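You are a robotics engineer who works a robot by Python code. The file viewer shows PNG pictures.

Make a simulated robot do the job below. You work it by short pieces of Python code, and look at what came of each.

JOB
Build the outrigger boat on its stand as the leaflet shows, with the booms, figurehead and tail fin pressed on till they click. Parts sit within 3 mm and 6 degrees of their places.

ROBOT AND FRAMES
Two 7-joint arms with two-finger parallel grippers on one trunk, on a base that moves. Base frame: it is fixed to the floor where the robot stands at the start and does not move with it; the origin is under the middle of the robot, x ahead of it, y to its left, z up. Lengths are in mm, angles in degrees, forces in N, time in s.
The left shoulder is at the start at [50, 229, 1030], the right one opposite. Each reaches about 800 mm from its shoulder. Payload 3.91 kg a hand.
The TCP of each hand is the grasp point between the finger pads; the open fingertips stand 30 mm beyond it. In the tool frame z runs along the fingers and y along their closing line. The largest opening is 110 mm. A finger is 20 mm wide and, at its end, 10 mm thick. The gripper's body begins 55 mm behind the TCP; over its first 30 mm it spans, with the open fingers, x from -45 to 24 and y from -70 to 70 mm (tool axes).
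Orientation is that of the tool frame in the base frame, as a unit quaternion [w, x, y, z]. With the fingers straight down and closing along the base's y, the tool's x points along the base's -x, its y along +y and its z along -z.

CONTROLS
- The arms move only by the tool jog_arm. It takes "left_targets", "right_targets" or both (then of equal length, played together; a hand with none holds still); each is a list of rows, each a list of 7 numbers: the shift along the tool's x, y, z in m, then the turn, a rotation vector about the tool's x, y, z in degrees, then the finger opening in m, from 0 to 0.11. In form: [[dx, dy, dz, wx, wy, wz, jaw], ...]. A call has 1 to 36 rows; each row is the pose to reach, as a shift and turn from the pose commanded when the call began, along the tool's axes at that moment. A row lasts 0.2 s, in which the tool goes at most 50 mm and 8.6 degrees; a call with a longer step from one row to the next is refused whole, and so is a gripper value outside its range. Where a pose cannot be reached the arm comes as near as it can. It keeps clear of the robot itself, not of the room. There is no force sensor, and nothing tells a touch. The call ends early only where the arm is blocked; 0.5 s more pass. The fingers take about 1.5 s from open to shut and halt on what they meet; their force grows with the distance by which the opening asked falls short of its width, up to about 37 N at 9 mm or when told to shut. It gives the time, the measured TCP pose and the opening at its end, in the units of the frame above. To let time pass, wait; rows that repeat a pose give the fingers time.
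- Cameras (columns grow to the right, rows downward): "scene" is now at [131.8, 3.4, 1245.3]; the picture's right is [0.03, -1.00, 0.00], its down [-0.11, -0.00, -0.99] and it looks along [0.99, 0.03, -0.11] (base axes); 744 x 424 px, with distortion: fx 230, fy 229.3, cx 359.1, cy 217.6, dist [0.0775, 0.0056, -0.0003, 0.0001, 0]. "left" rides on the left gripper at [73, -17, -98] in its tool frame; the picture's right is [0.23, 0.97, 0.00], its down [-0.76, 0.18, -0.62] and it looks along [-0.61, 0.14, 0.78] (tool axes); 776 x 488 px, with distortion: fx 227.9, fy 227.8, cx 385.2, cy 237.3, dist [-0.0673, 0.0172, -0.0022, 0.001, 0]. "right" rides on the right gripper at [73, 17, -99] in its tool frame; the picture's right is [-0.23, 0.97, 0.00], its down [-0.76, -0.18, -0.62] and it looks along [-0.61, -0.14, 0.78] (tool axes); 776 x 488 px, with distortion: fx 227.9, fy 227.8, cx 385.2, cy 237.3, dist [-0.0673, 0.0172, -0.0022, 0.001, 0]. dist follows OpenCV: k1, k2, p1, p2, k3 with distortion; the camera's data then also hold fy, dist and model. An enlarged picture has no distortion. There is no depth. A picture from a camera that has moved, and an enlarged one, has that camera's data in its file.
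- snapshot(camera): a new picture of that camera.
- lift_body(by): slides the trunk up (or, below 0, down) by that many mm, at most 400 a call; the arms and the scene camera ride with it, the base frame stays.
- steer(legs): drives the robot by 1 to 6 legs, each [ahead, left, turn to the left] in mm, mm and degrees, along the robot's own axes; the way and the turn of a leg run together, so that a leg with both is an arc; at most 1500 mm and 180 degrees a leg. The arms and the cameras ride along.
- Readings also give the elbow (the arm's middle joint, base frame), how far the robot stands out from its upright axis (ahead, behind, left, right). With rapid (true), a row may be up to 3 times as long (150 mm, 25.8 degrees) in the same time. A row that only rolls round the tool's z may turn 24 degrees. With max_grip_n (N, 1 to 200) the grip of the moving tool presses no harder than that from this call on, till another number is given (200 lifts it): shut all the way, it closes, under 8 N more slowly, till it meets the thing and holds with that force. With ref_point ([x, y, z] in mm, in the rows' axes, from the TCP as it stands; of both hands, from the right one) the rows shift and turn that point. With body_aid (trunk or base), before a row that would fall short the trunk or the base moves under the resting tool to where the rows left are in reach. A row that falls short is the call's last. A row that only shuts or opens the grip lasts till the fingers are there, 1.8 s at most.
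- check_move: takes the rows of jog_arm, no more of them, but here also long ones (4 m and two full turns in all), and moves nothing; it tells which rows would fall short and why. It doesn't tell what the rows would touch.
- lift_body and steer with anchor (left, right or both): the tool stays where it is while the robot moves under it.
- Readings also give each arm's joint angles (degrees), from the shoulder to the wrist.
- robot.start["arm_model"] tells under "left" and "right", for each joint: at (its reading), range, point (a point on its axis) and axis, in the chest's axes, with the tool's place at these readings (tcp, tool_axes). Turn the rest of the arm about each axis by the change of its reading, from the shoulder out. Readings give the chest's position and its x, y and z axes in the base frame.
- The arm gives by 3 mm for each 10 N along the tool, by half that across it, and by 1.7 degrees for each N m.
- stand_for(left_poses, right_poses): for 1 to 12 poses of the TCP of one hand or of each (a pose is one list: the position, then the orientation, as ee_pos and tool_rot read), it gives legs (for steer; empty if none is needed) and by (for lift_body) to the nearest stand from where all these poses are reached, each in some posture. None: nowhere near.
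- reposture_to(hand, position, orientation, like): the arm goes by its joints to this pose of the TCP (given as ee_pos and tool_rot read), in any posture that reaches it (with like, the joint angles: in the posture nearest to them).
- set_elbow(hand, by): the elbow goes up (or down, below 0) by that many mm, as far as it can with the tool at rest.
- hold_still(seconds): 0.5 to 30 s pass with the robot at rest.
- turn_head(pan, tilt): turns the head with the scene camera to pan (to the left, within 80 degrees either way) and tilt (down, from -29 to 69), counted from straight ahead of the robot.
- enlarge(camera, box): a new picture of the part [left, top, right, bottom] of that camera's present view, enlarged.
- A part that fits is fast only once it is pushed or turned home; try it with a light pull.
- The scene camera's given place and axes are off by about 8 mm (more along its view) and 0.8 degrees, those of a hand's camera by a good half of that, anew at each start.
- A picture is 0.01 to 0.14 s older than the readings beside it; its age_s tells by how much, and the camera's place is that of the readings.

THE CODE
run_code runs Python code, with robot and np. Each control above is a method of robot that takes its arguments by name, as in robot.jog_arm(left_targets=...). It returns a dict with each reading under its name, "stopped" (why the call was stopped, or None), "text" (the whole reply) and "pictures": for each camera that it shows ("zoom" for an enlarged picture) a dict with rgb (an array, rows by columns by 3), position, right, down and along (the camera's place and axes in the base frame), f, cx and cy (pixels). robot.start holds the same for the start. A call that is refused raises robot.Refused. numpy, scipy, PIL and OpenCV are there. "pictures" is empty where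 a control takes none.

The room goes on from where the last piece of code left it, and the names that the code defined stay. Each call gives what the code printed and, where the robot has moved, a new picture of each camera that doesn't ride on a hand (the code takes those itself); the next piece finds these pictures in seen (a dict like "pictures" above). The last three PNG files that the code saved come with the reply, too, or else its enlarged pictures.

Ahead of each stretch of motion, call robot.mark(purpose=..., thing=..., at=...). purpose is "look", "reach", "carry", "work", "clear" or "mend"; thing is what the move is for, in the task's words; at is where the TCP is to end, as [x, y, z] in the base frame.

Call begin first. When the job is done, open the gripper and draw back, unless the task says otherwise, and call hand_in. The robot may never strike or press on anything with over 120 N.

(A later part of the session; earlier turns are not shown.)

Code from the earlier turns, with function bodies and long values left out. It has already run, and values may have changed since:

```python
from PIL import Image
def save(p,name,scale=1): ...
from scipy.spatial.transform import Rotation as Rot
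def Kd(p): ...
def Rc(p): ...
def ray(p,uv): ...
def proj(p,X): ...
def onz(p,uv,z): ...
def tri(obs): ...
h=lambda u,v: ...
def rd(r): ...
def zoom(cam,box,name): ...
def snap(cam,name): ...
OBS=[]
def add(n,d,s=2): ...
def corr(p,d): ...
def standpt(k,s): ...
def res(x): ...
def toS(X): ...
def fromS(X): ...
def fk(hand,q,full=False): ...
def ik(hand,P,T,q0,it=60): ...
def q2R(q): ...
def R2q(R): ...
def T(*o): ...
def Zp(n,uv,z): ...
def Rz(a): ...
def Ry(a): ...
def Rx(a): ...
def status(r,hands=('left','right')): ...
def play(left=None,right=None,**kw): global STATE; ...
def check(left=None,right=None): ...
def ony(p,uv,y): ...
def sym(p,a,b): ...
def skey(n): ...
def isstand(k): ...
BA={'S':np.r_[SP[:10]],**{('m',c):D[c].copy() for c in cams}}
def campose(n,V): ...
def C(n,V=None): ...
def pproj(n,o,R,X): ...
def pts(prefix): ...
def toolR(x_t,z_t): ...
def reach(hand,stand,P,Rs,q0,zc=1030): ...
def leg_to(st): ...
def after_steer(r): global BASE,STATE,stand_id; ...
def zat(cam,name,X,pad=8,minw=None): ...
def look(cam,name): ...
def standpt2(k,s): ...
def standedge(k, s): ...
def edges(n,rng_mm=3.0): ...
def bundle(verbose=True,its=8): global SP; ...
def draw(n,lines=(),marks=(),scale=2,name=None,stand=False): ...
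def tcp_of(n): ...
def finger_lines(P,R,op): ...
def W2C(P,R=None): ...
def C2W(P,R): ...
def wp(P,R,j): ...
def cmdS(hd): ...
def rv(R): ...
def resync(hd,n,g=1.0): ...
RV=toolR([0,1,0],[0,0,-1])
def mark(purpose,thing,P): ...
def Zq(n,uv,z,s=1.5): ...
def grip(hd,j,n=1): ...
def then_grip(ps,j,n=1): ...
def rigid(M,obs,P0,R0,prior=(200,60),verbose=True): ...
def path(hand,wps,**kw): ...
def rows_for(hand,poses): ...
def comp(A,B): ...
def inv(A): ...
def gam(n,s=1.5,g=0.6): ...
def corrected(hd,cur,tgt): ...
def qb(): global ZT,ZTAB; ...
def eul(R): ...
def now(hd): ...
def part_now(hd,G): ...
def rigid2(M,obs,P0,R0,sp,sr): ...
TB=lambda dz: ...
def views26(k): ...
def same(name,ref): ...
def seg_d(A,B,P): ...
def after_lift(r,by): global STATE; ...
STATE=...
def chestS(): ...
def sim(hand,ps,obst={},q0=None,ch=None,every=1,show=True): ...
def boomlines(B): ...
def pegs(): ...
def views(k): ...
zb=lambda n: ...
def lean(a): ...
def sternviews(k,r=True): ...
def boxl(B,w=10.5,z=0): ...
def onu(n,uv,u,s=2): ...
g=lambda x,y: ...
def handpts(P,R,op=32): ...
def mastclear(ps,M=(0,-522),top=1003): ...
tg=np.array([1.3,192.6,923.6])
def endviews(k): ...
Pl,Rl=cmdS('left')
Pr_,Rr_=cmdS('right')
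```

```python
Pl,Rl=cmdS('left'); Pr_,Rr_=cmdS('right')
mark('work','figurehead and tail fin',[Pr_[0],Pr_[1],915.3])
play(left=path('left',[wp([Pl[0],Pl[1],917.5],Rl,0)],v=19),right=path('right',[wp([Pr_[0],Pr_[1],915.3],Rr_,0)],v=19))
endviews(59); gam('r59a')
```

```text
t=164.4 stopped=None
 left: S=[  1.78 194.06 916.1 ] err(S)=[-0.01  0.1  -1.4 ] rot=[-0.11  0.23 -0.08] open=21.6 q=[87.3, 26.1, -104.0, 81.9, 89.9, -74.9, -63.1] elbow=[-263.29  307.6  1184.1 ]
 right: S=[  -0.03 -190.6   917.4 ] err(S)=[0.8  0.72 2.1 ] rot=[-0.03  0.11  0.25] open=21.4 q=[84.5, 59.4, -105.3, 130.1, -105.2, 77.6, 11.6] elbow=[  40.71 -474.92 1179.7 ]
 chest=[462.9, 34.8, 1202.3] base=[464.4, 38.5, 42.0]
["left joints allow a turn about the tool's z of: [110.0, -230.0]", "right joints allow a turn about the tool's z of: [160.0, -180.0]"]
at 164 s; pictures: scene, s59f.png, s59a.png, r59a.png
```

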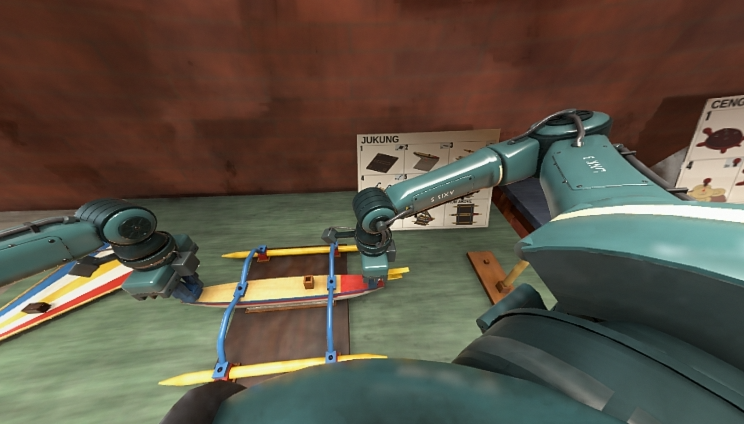

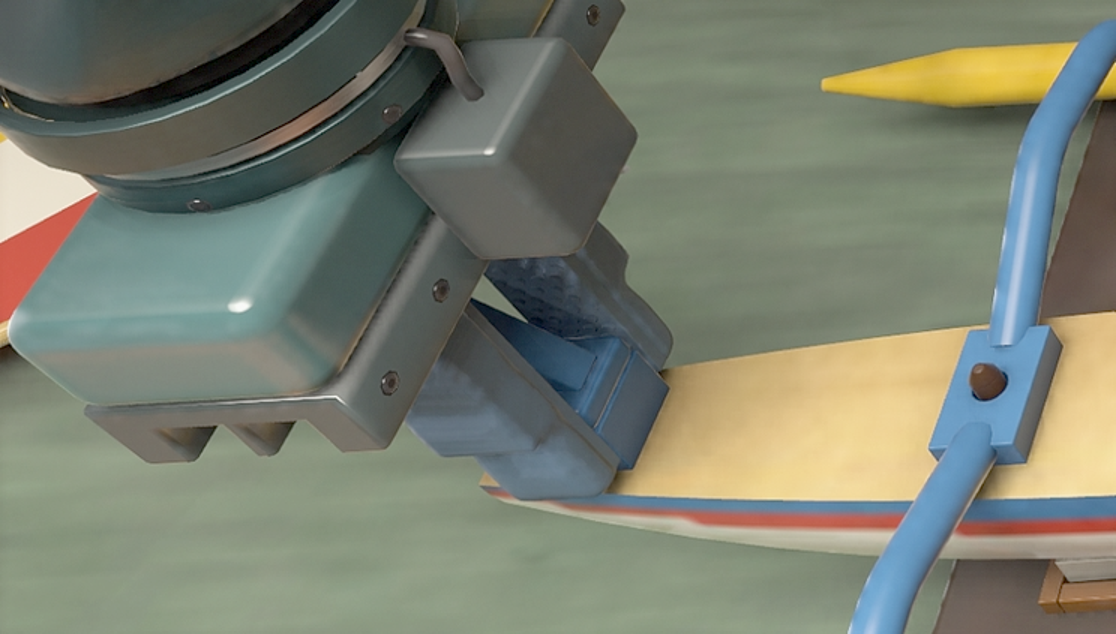

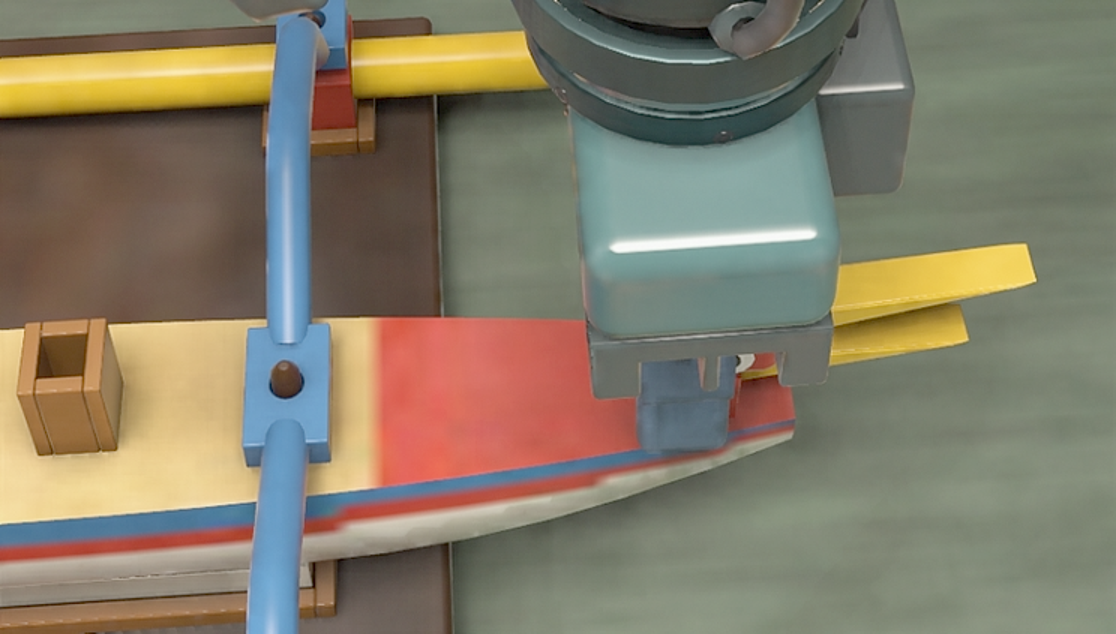

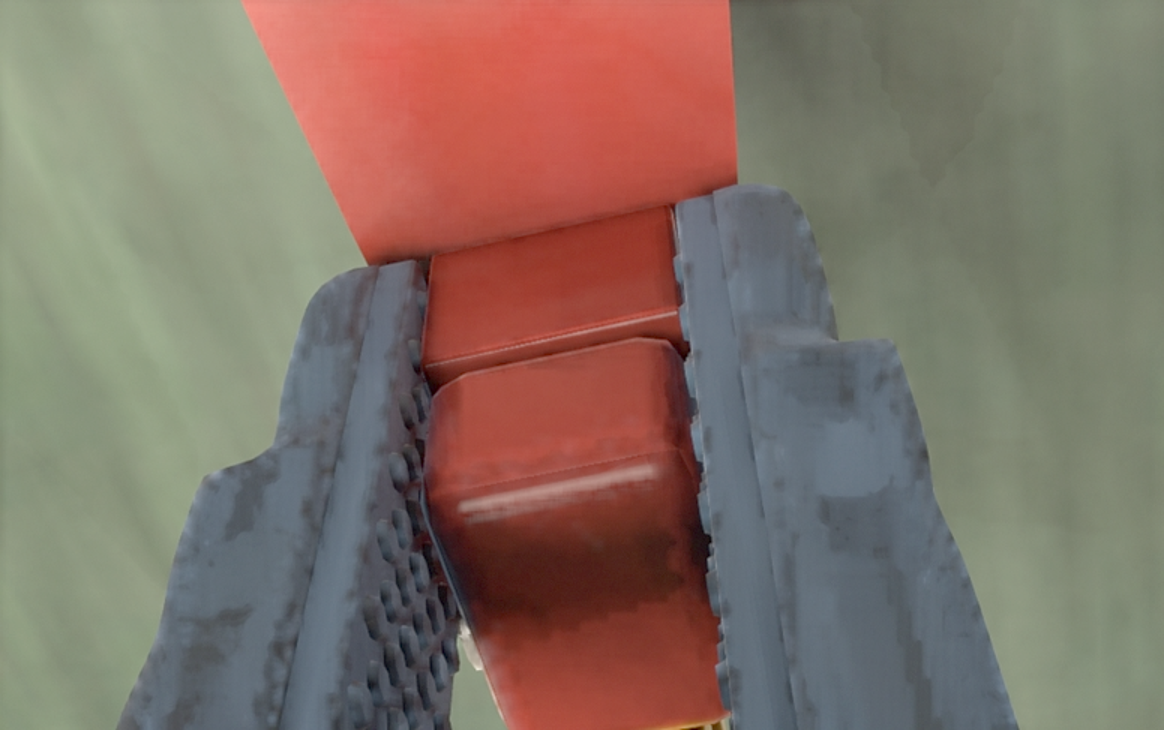

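```python
Pl,Rl=cmdS('left')
mark('work','figurehead and tail fin',Pl+[0,0,2])
rows=[wp(Pl+d,Rl,0) for d in([0,1.2,1.2],[0,2.4,2],[0,1.2,2],[0,-0.4,2],[0,-2.2,2],[0,-1,2],[0,0.3,2])]
play(left=rows)
endviews(60); gam('r60a')
for k in(58,59,60): gam(f'l{k}f',1)
im=np.hstack([np.asarray(Image.open(f'l{k}f.png'))[150:420,230:470] for k in(58,59,60)]); Image.fromarray(im).resize((im.shape[1]*2,im.shape[0]*2),Image.BICUBIC).save('cmp.png'); gam('s60f'); gam('s60a')
```

```text
t=166.3 stopped=None
 left: S=[  1.9  194.13 919.1 ] err(S)=[ 0.11 -0.12 -0.4 ] rot=[ 0.23  0.11 -0.24] open=21.6 q=[87.5, 26.3, -103.8, 82.2, 89.6, -75.1, -62.9] elbow=[-263.56  307.36 1185.8 ]
 chest=[462.8, 34.7, 1202.4] base=[464.4, 38.5, 42.0]
["left joints allow a turn about the tool's z of: [110.0, -230.0]"]
at 166 s; pictures: scene, cmp.png, s60f.png, s60a.png
```

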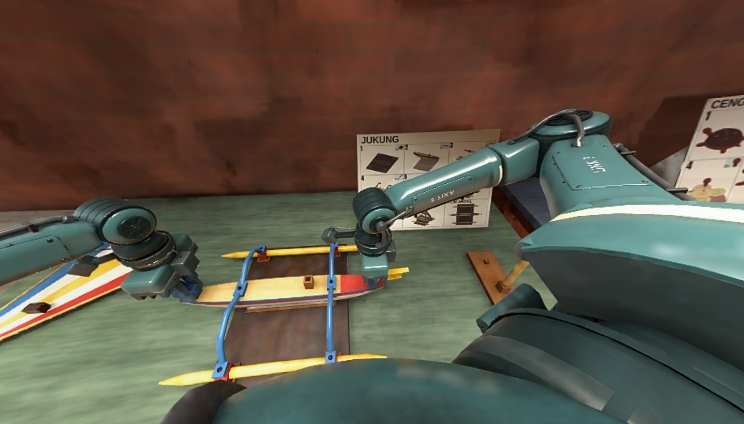

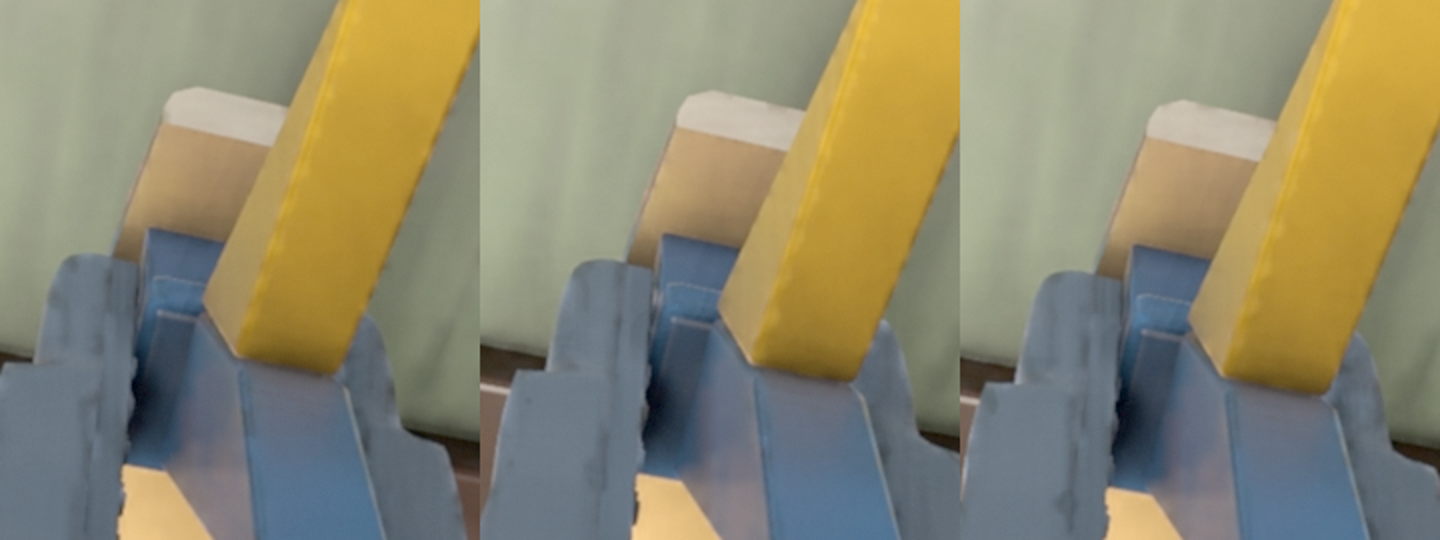

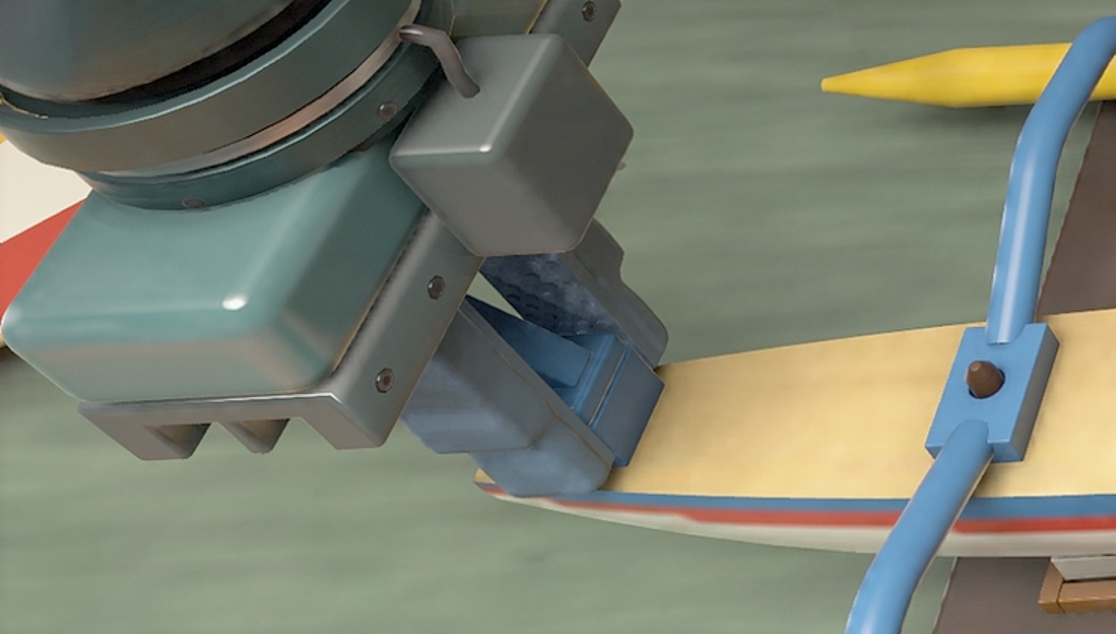

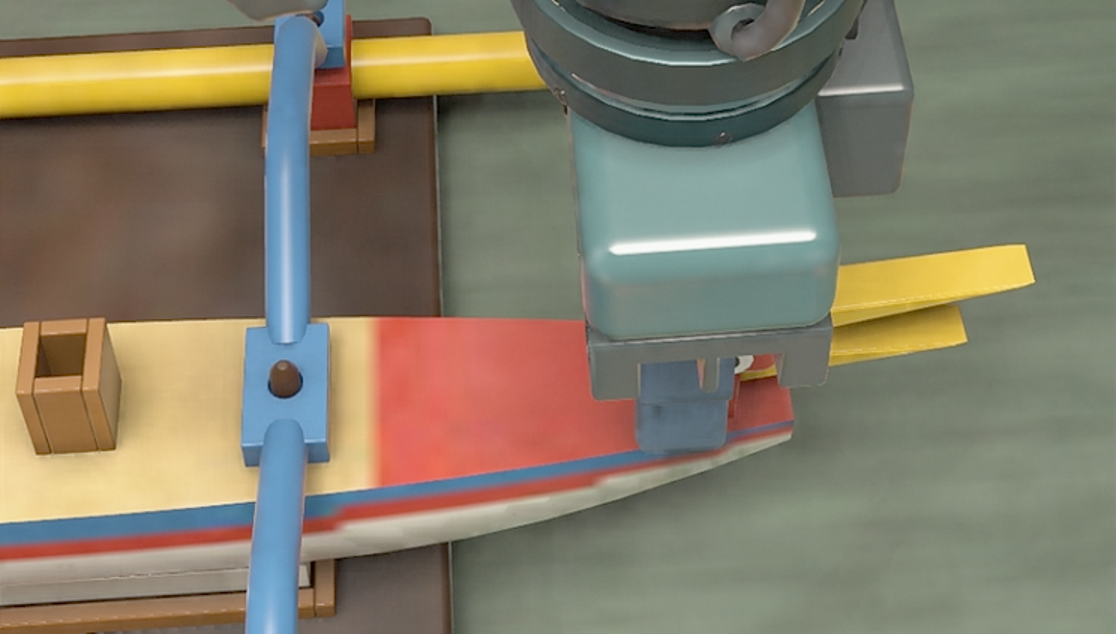

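```python
gam('l54t',2); gam('s54t',2); gam('l30s',2)
```

```text
at 166 s; pictures: l54t.png, s54t.png, l30s.png
```

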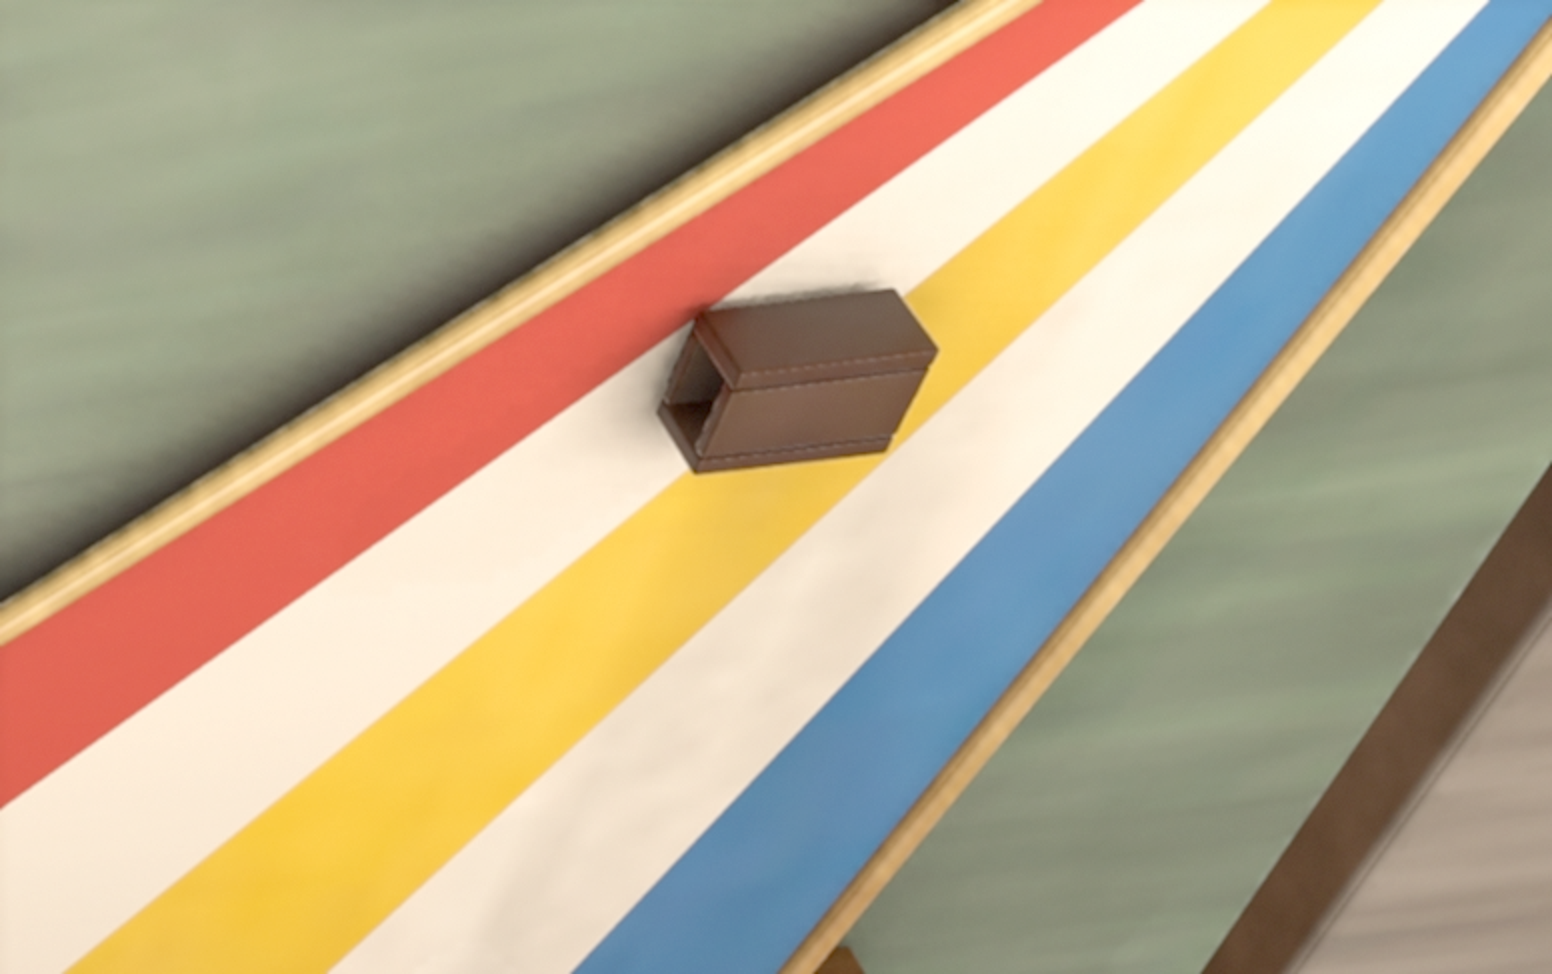

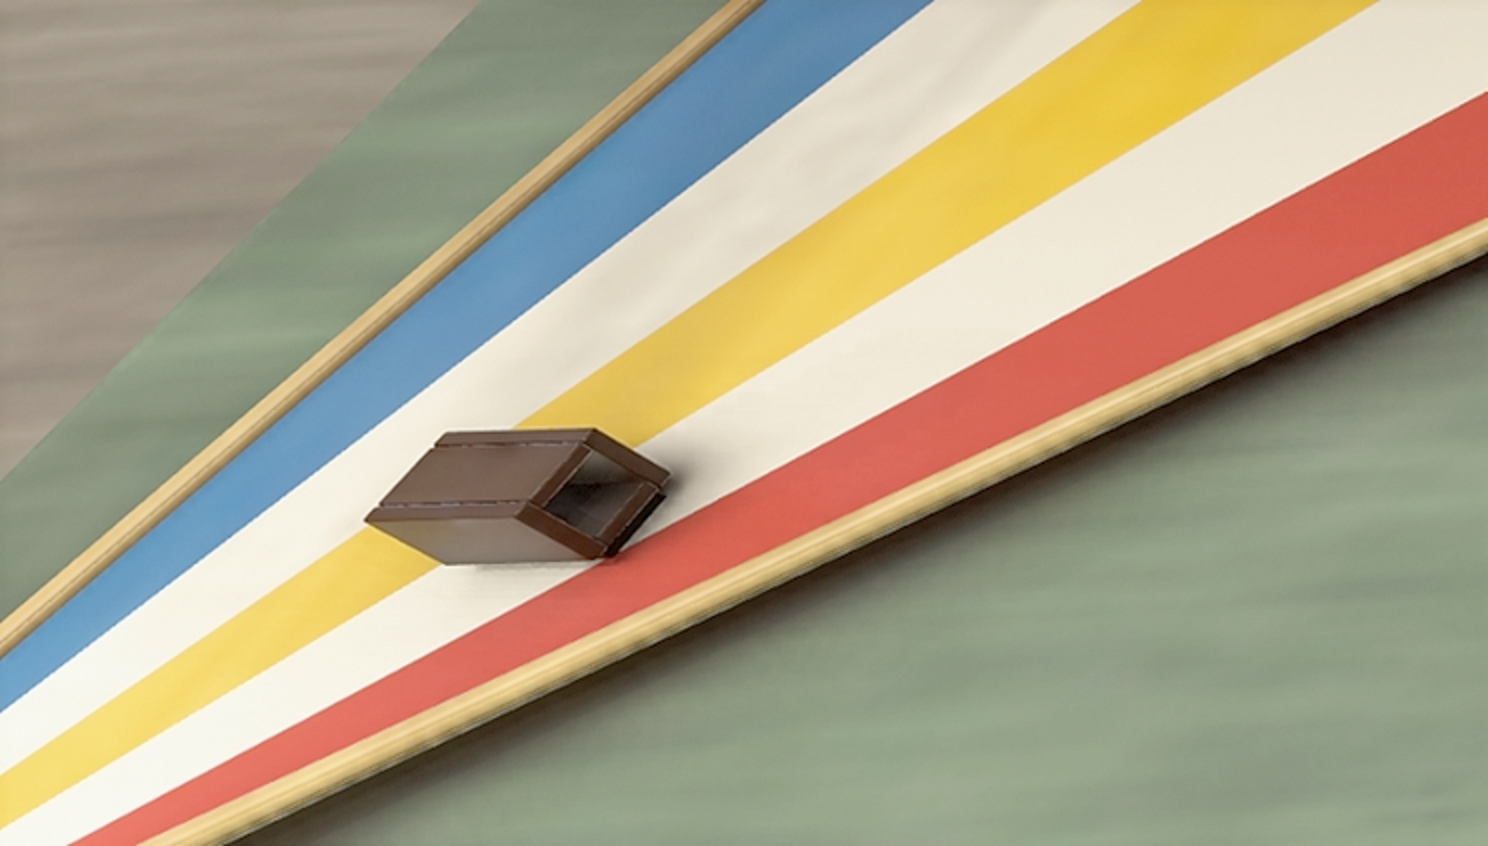

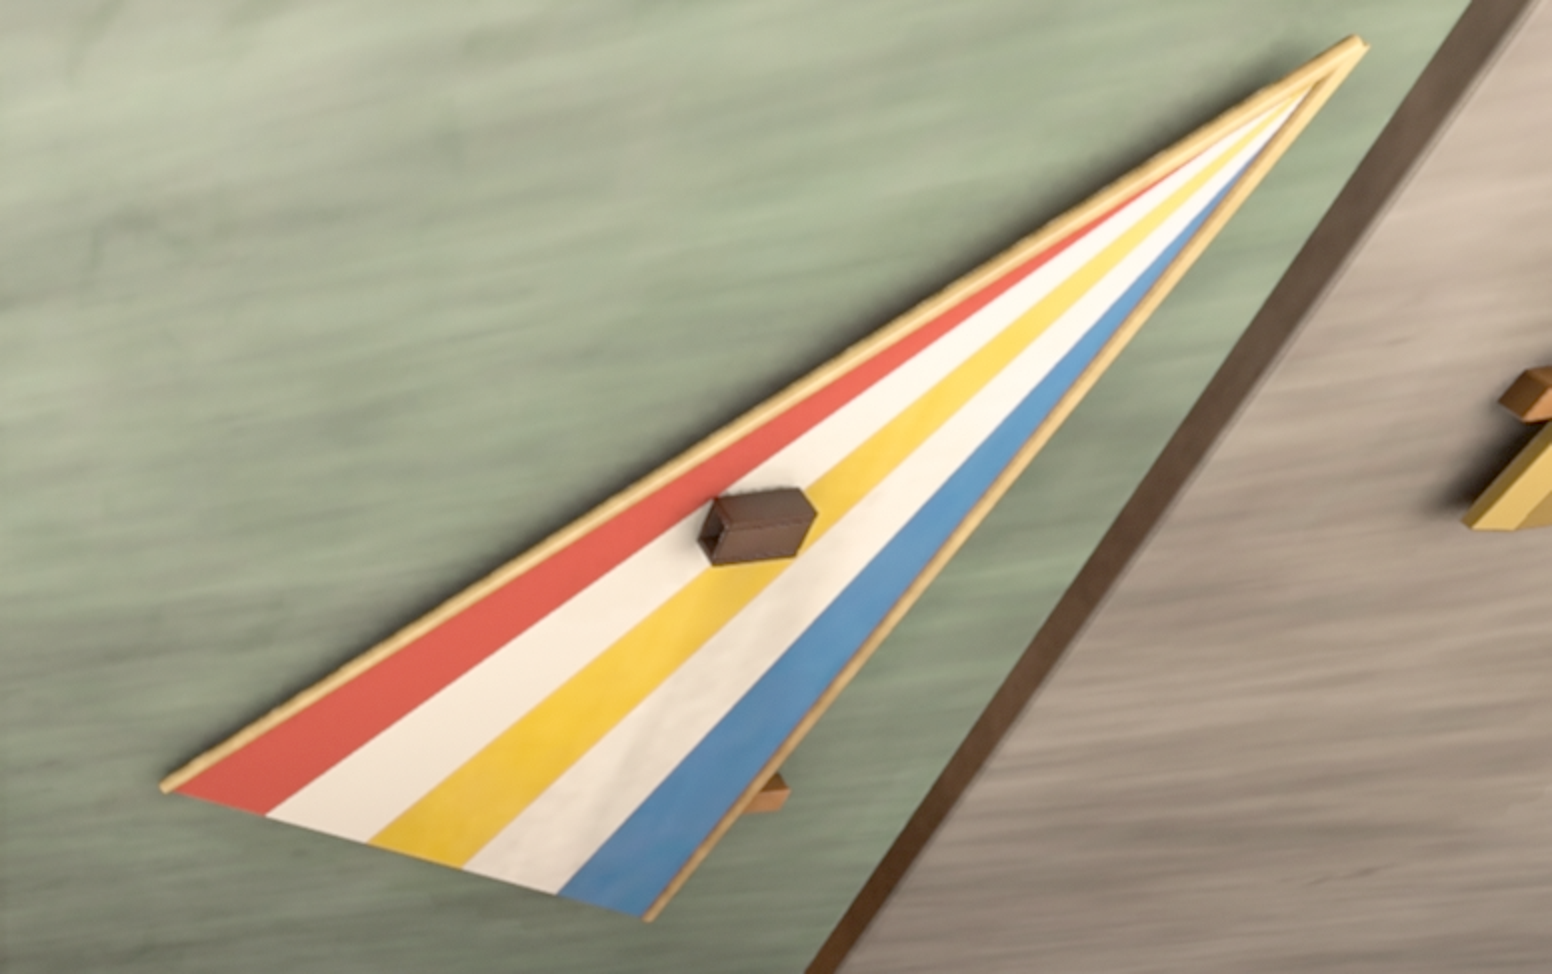

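```python
gam('s30s',2); gam('l54s',1.5); gam('s54s',1.5)
```

```text
at 166 s; pictures: s30s.png, l54s.png, s54s.png
```

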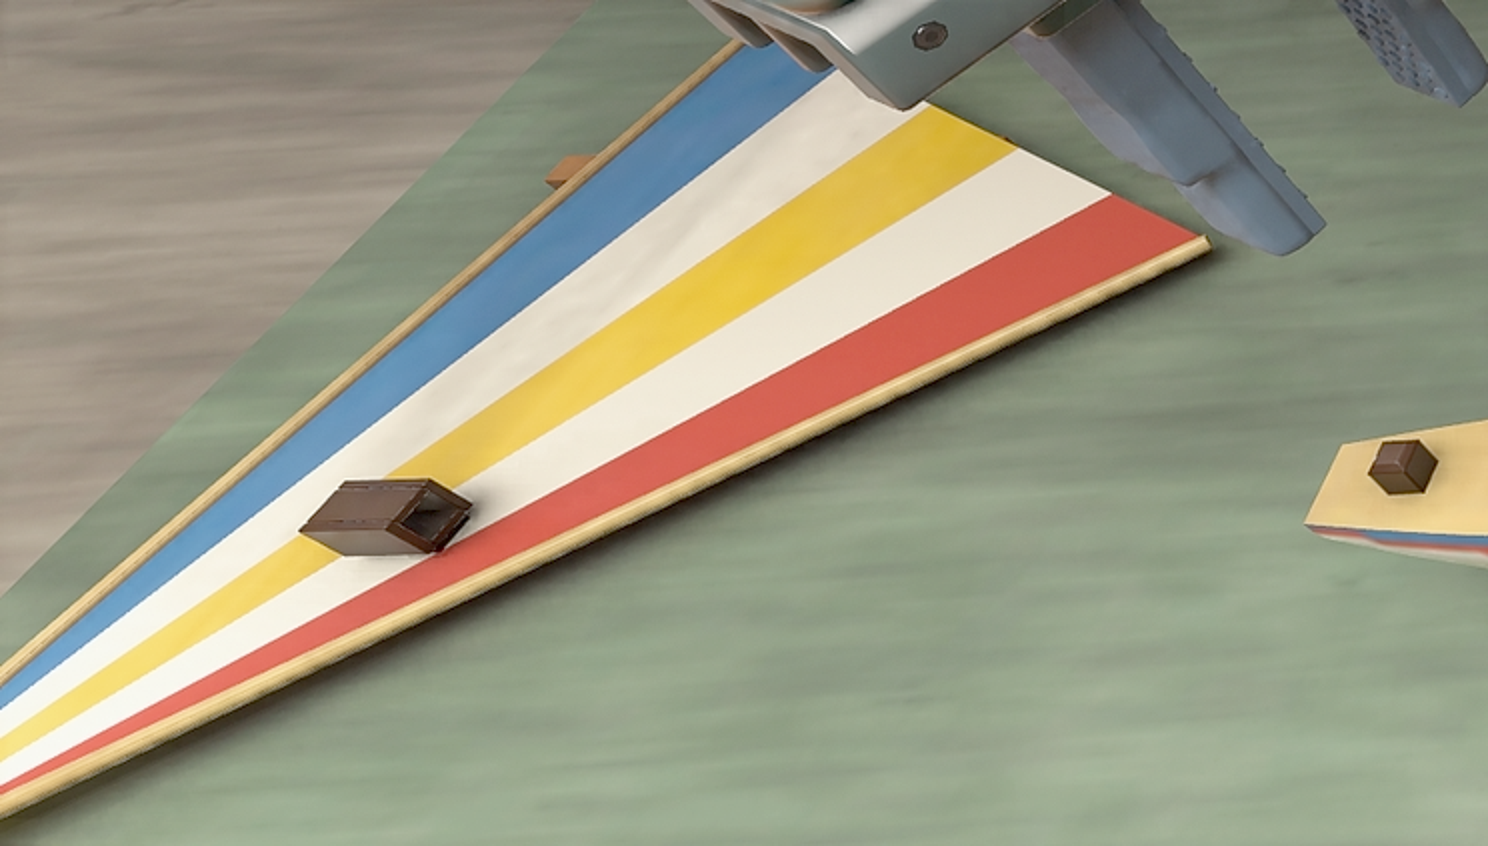

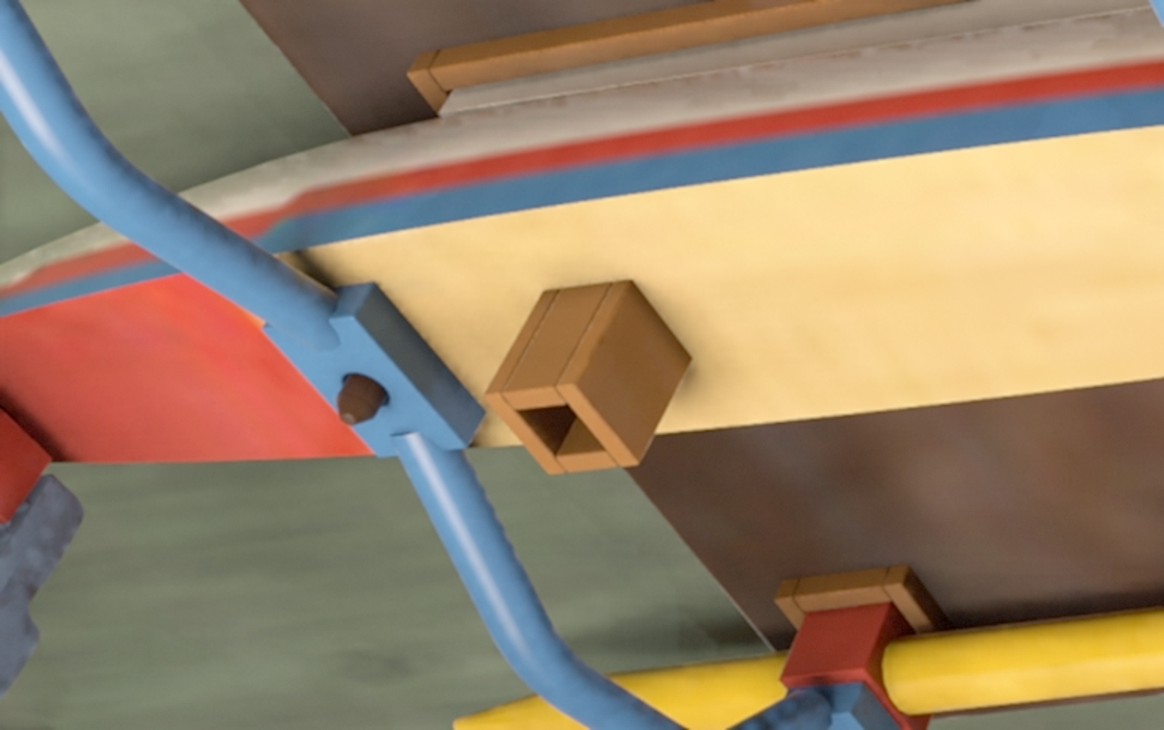

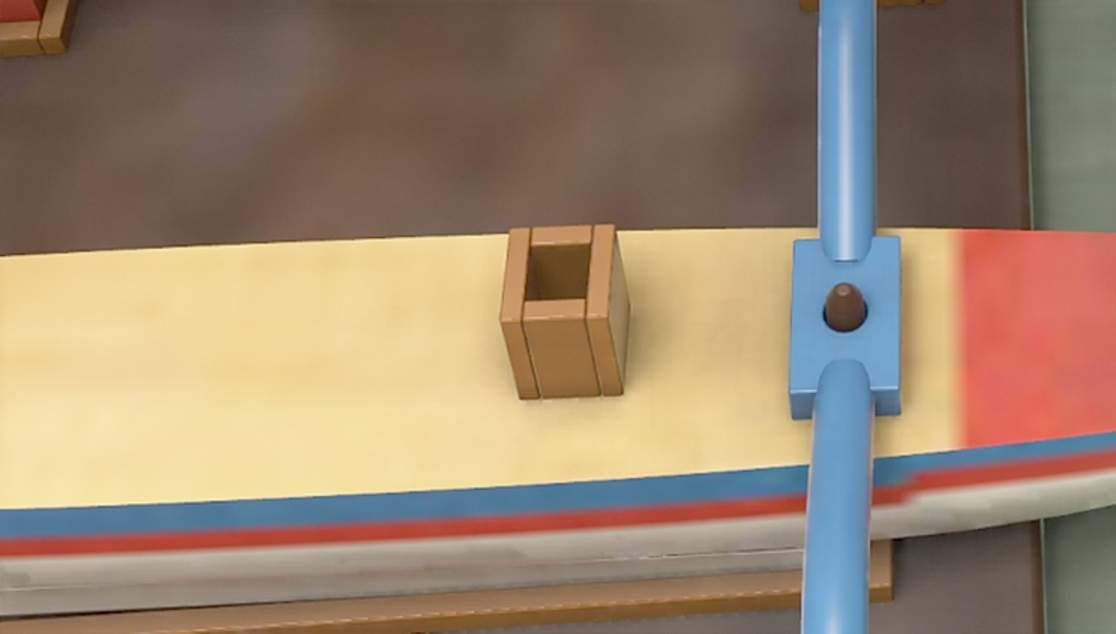

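```python
add('l54t',{'Sa.o_nt':(738,378),'Sa.o_nb':(938,349),'Sa.o_ft':(695,473),'Sa.o_fb':(887,450),'Sa.i_nt':(702,311),'Sa.i_nb':(895,288),'Sa.i_ft':(656,411)},2)
add('s54t',{'Sa.o_nt':(520,516),'Sa.o_nb':(363,520),'Sa.o_ft':(594,429),'Sa.o_fb':(443,433),'Sa.i_nt':(600,558),'Sa.i_nb':(445,564),'Sa.i_ft':(671,475)},2)
add('l30s',{'Sa.red':(163,789),'Sa.rw':(265,816),'Sa.wy':(367,843),'Sa.yw':(462,868),'Sa.blue':(649,919),'Sa.o_nb':(818,514)},2)
add('s30s',{'Sa.red':(1208,241),'Sa.rw':(1112,193),'Sa.wy':(1019,147),'Sa.yw':(929,102),'Sa.o_nb':(299,531),'Sa.o_nt':(387,530),'Sa.o_ft':(430,479),'Sa.o_fb':(345,480)},2)
add('S31',{'Sa.blue':(203,474),'Sa.red':(335,531)},2)
qb(); pts('Sa.')
SA={k[3:]:toS(BA[k]) for k in BA if isinstance(k,str) and k.startswith('Sa.')}
for z in(803,808,815,822): print('apex',z,Zq('l30s',(1361,40),z,2))
```

```text
med res 0.33 stand [806.59 279.26 822.81  13.2  139.97  99.86  37.11  33.11  43.
Sa.blue [257.5  581.42 814.22]
Sa.i_ft [ 47.48 530.49 816.57]
Sa.i_nb [ 32.18 556.73 816.91]
Sa.i_nt [ 32.26 532.01 815.29]
Sa.o_fb [ 48.29 556.04 833.4 ]
Sa.o_ft [ 47.57 530.5  833.04]
Sa.o_nb [ 32.1  556.33 833.39]
Sa.o_nt [ 31.57 530.58 833.  ]
Sa.red [138.15 352.58 812.59]
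Sa.rw [162.03 397.86 812.71]
Sa.wy [186.89 444.74 812.08]
Sa.yw [209.64 489.34 813.66]
apex 803 [-67.81 655.36 803.  ]
apex 808 [-70.05 651.28 808.  ]
apex 815 [-73.19 645.56 815.  ]
apex 822 [-76.33 639.84 822.  ]
at 166 s; pictures: none, as the robot has not moved
```

```python
SL0=(np.array([39.9,543.4,825.0]),Rz(-1.0))   # sleeve frame as it lies: X toward the leech, Y toward the foot, Z away from the cloth
RM=np.array([[0,1,0],[0,0,-1],[-1,0,0]],float).T
SLM=(np.array([0,-49.7,1050.5]),RM)
def gsail(lam):
    R_=lean(lam); tip=np.array([0,3.0,-8.7+10*np.sin(np.radians(lam))]); return (tip-30*R_[:,2],R_)
def chain(hand,poses,st,q0,zc):
    Q=Rz(st[2]); c=np.array([st[0],st[1],zc]); q=np.array(q0,float); out=[]
    for (P0_,R0_),(P1,R1) in zip(poses[:-1],poses[1:]):
        for t in np.linspace(0,1,7)[1:]:
            P=P0_+(P1-P0_)*t; R=Rot.from_rotvec(np.radians(rv(R1@R0_.T))*t).as_matrix()@R0_
            q,e,ea=ik(hand,Q.T@(P-c),Q.T@R,q,100)
        pt=fk(hand,q,True)[2]@Q.T+c; out.append((q.round().astype(int).tolist(),round(e),pt[3].round().astype(int).tolist(),pt[5].round().astype(int).tolist()))
    return out
for st in[(-450,-60,0),(-480,-20,0),(-480,-40,10)]:
  print(st)
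  for lam in(45,):
    G=gsail(lam); pk=comp(SL0,G); mt=comp(SLM,G)
    Q=Rz(st[2]-28.8); rel=lambda P:(Q@(np.array(P)-[-387.6,-155.9,0])+[st[0],st[1],0],Q@RV)
    for o in chain('left',[rel([0,195,1040]),(pk[0]+[0,0,60],pk[1]),pk,(pk[0]+[0,-60,200],pk[1]),(mt[0]+[0,150,90],mt[1]),(mt[0]+[0,0,40],mt[1]),mt],st,STATE['left_joint angles'],1200): print('  L',o)
  for o in chain('right',[rel([0,-195,1040]),(np.array([0,-522,1050.]),RV),(np.array([0,-522,1006.]),RV),(np.array([0,-480,1130.]),RV),(np.array([0,-50,1130.]),RV),(np.array([0,-50,1069.]),RV),(np.array([-20,-290,1130.]),lean(80))],st,STATE['right_joint angles'],1200): print('  R',o)
```

```text
(-450, -60, 0)
  L ([91, 58, -124, 72, 56, -75, -60], 0, [-220, 422, 1192], [37, 391, 1039])
  L ([82, 52, -125, 64, 56, -68, -57], 0, [-201, 405, 1162], [37, 391, 979])
  L ([109, 61, -121, 88, 59, -96, -64], 0, [-239, 431, 1245], [37, 331, 1179])
  L ([113, 51, -93, 135, 66, -86, 85], 0, [-205, 396, 1283], [-154, 100, 1293])
  L ([107, 18, -96, 122, 60, -92, 105], 0, [-111, 245, 1287], [-154, -50, 1243])
  L ([103, 17, -101, 122, 54, -90, 108], 0, [-105, 240, 1266], [-154, -50, 1203])
  R ([100, 73, -96, 89, -87, 94, -75], 0, [-294, -581, 1217], [0, -522, 1240])
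  R ([96, 74, -98, 89, -88, 88, -75], 0, [-295, -581, 1208], [0, -522, 1196])
  R ([108, 69, -92, 90, -83, 105, -68], 0, [-275, -571, 1240], [0, -480, 1320])
  R ([107, 11, -90, 84, -74, 95, -17], 0, [-105, -330, 1288], [0, -50, 1320])
  R ([101, 12, -94, 87, -79, 89, -15], 0, [-98, -334, 1259], [0, -50, 1259])
  R ([62, 73, -63, 99, -19, 67, -84], 0, [-302, -581, 1158], [-20, -477, 1163])
(-480, -20, 0)
  L ([90, 50, -124, 69, 59, -77, -59], 0, [-219, 437, 1189], [37, 391, 1039])
  L ([82, 45, -124, 60, 59, -71, -56], 0, [-205, 418, 1156], [37, 391, 979])
  L ([107, 52, -120, 83, 63, -96, -61], 0, [-232, 443, 1251], [37, 331, 1179])
  L ([110, 41, -92, 126, 64, -87, 86], 0, [-198, 398, 1286], [-154, 100, 1293])
  L ([105, 11, -95, 110, 58, -90, 101], 0, [-132, 248, 1278], [-154, -50, 1243])
  L ([101, 10, -100, 111, 54, -89, 104], 0, [-127, 245, 1257], [-154, -50, 1203])
  R ([100, 69, -96, 74, -87, 94, -85], 0, [-300, -530, 1220], [0, -522, 1240])
  R ([95, 69, -98, 75, -87, 87, -84], 0, [-300, -531, 1209], [0, -522, 1196])
  R ([108, 65, -93, 77, -86, 104, -78], 0, [-288, -522, 1244], [0, -480, 1320])
  R ([106, 16, -90, 81, -76, 96, -24], 0, [-138, -315, 1283], [0, -50, 1320])
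  R ([100, 17, -94, 85, -80, 90, -22], 0, [-132, -320, 1254], [0, -50, 1259])
  R ([65, 70, -64, 87, -19, 76, -85], 0, [-315, -534, 1156], [-20, -477, 1163])
(-480, -40, 10)
  L ([86, 33, -122, 51, 63, -73, -68], 0, [-232, 392, 1172], [37, 391, 1039])
  L ([78, 27, -121, 40, 63, -67, -68], 0, [-222, 367, 1129], [37, 391, 979])
  L ([103, 36, -119, 69, 66, -91, -67], 0, [-246, 402, 1252], [37, 331, 1179])
  L ([107, 33, -90, 119, 63, -82, 80], 0, [-241, 388, 1280], [-154, 100, 1293])
  L ([103, 4, -93, 105, 57, -86, 94], 0, [-173, 249, 1269], [-154, -50, 1243])
  L ([99, 4, -98, 106, 52, -84, 97], 0, [-168, 247, 1249], [-154, -50, 1203])
  R ([102, 86, -96, 86, -90, 96, -80], 0, [-297, -553, 1207], [0, -522, 1240])
  R ([98, 86, -99, 86, -89, 89, -80], 0, [-299, -554, 1202], [0, -522, 1196])
  R ([109, 81, -90, 88, -88, 109, -73], 0, [-277, -545, 1222], [0, -480, 1320])
  R ([106, 27, -90, 90, -76, 97, -16], 0, [-99, -331, 1278], [0, -50, 1320])
  R ([100, 28, -93, 94, -81, 91, -15], 0, [-95, -335, 1250], [0, -50, 1259])
  R ([70, 88, -76, 97, -10, 70, -93], 0, [-308, -556, 1194], [-20, -477, 1163])
at 166 s; pictures: none, as the robot has not moved
```

```python
Pl,Rl=cmdS('left'); Pr_,Rr_=cmdS('right')
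mark('clear','figurehead and tail fin',[Pr_[0],Pr_[1],1040])
pl=then_grip(path('left',[wp([Pl[0],Pl[1],913.0],Rl,0)],v=20),32,1); pr=then_grip(path('right',[wp([Pr_[0],Pr_[1],909.5],Rr_,0)],v=18),32,1)
print(len(pl),len(pr))
n=max(len(pl),len(pr)); pl=[pl[0]]*(n-len(pl))+pl; pr=[pr[0]]*(n-len(pr))+pr
play(left=pl,right=pr)
pl=path('left',[wp([Pl[0],Pl[1]-3,1040],RV,32)],v=160); pr=path('right',[wp([Pr_[0],Pr_[1],1045],RV,32)],v=165)
if check(left=pl,right=pr): play(left=pl,right=pr)
look('scene','S61'); look('left','L61'); look('right','R61')
zat('scene','s61a',[[0,-195,878],[0,-275,940],[0,-100,880],[0,-50,900]],pad=6); gam('s61a')
zat('scene','s61f',[[0,195,878],[0,265,955],[0,100,880],[0,230,990]],pad=6); gam('s61f')
zat('right','r61a',[[0,-50,878],[0,-275,920],[-140,-100,860],[140,-100,860]],pad=10); gam('r61a')
```

```text
5 5
t=167.7 stopped=None
 left: S=[  2.69 194.56 911.9 ] err(S)=[ 1.03  0.28 -1.1 ] rot=[-0.07 -0.09 -0.08] open=32.5 q=[86.7, 26.1, -103.8, 81.6, 89.4, -74.4, -63.2] elbow=[-262.33  307.03 1181.1 ]
 right: S=[  -0.73 -191.96  909.4 ] err(S)=[ 0.16 -0.67 -0.1 ] rot=[ 0.31 -0.01  0.25] open=32.6 q=[83.6, 59.4, -105.8, 129.9, -106.7, 76.8, 11.8] elbow=[  40.66 -477.14 1177.6 ]
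 chest=[462.7, 34.5, 1202.4] base=[464.5, 38.6, 42.0]
["left joints allow a turn about the tool's z of: [110.0, -230.0]", "right joints allow a turn about the tool's z of: [160.0, -180.0]"]
7 rows: every row is in reach
t=170.0 stopped=None
 left: S=[  -0.81  191.48 1038.9 ] err(S)=[-2.46  0.2  -1.1 ] rot=[-0.14 -0.18 -0.07] open=32.5 q=[99.5, 28.0, -99.2, 85.6, 98.9, -86.0, -62.5] elbow=[-272.26  312.44 1247.4 ]
 right: S=[  -1.68 -193.38 1045.  ] err(S)=[-0.79 -2.09  0.  ] rot=[-0.09  0.07  0.18] open=32.6 q=[99.7, 62.7, -93.0, 133.8, -82.8, 91.0, 9.8] elbow=[  30.47 -491.7  1228.  ]
 chest=[464.0, 36.3, 1201.5] base=[464.4, 38.5, 42.0]
["left joints allow a turn about the tool's z of: [110.0, -250.0]", "right joints allow a turn about the tool's z of: [160.0, -180.0]"]
at 170 s; pictures: scene, s61a.png, s61f.png, r61a.png
```

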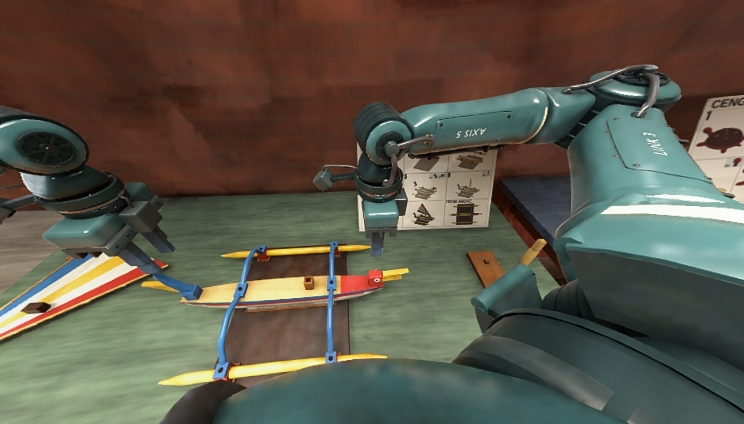

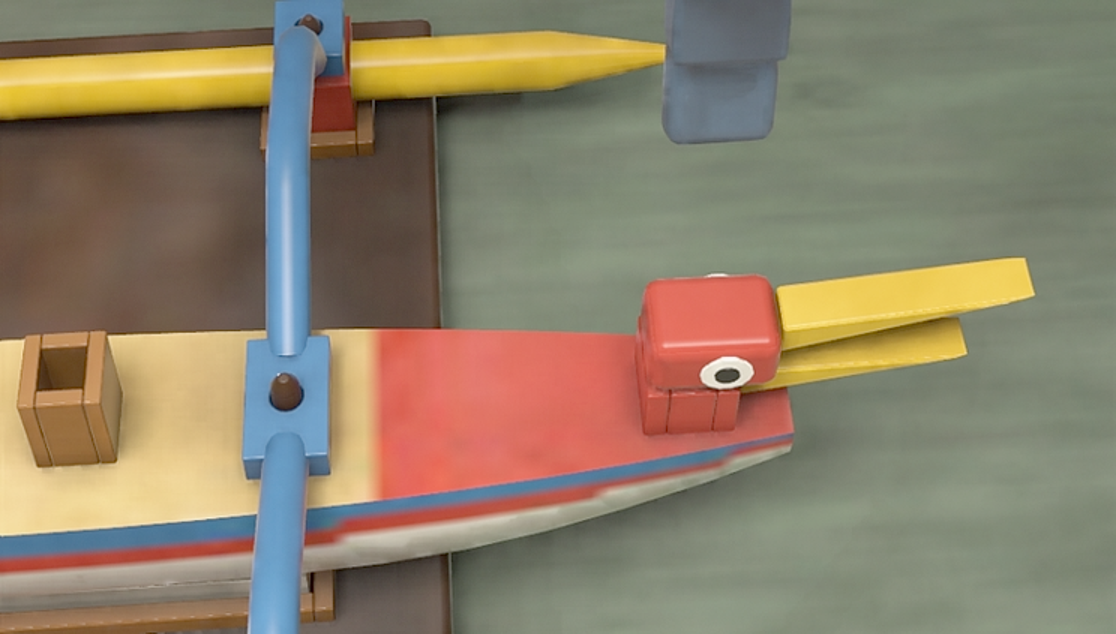

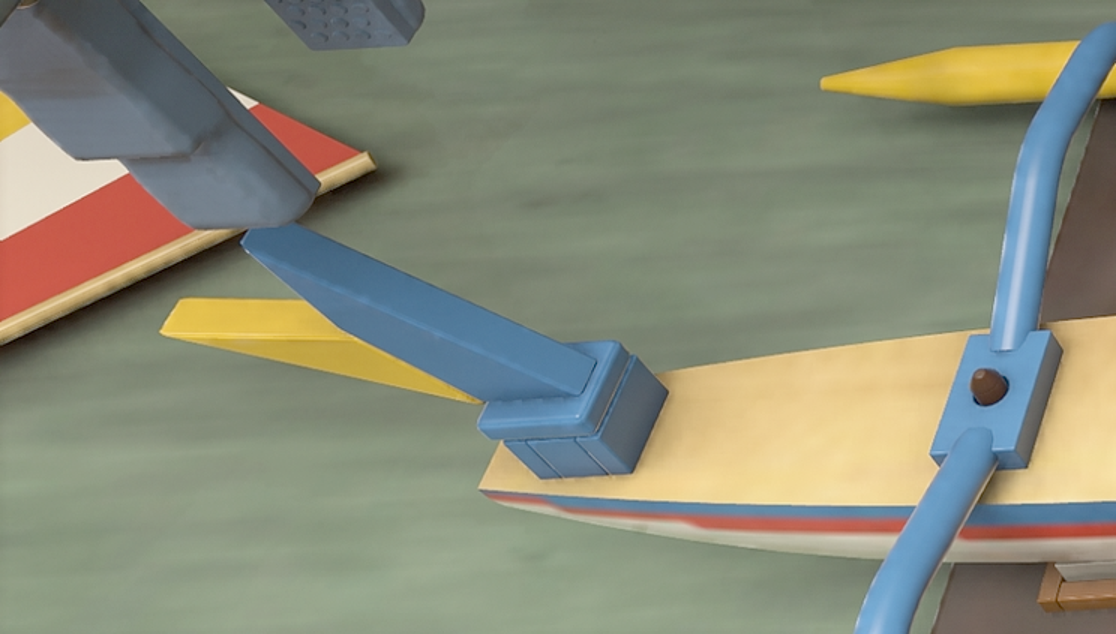

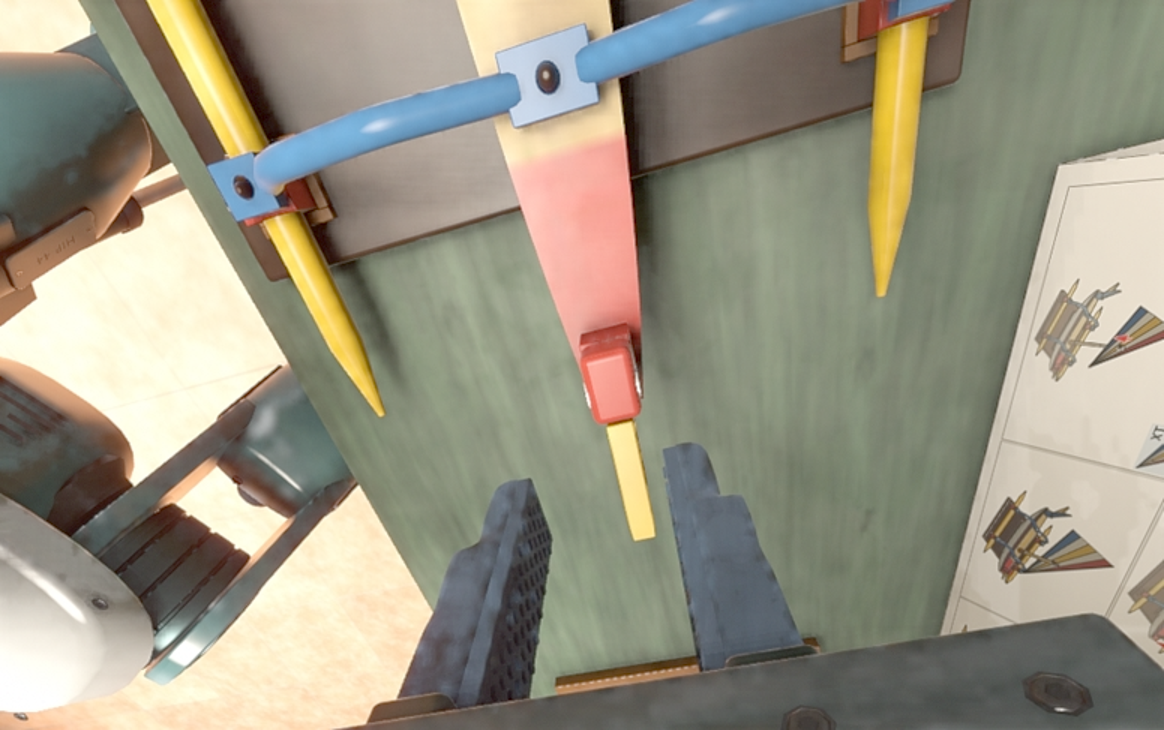

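```python
zat('left','l61f',[[0,195,878],[0,265,935],[0,100,880],[0,230,970],[140,210,836]],pad=14); gam('l61f')
zat('right','r61b',[[0,-195,878],[0,-275,920],[0,-100,880]],pad=10); gam('r61b')
```

```text
at 170 s; pictures: l61f.png, r61b.png
```

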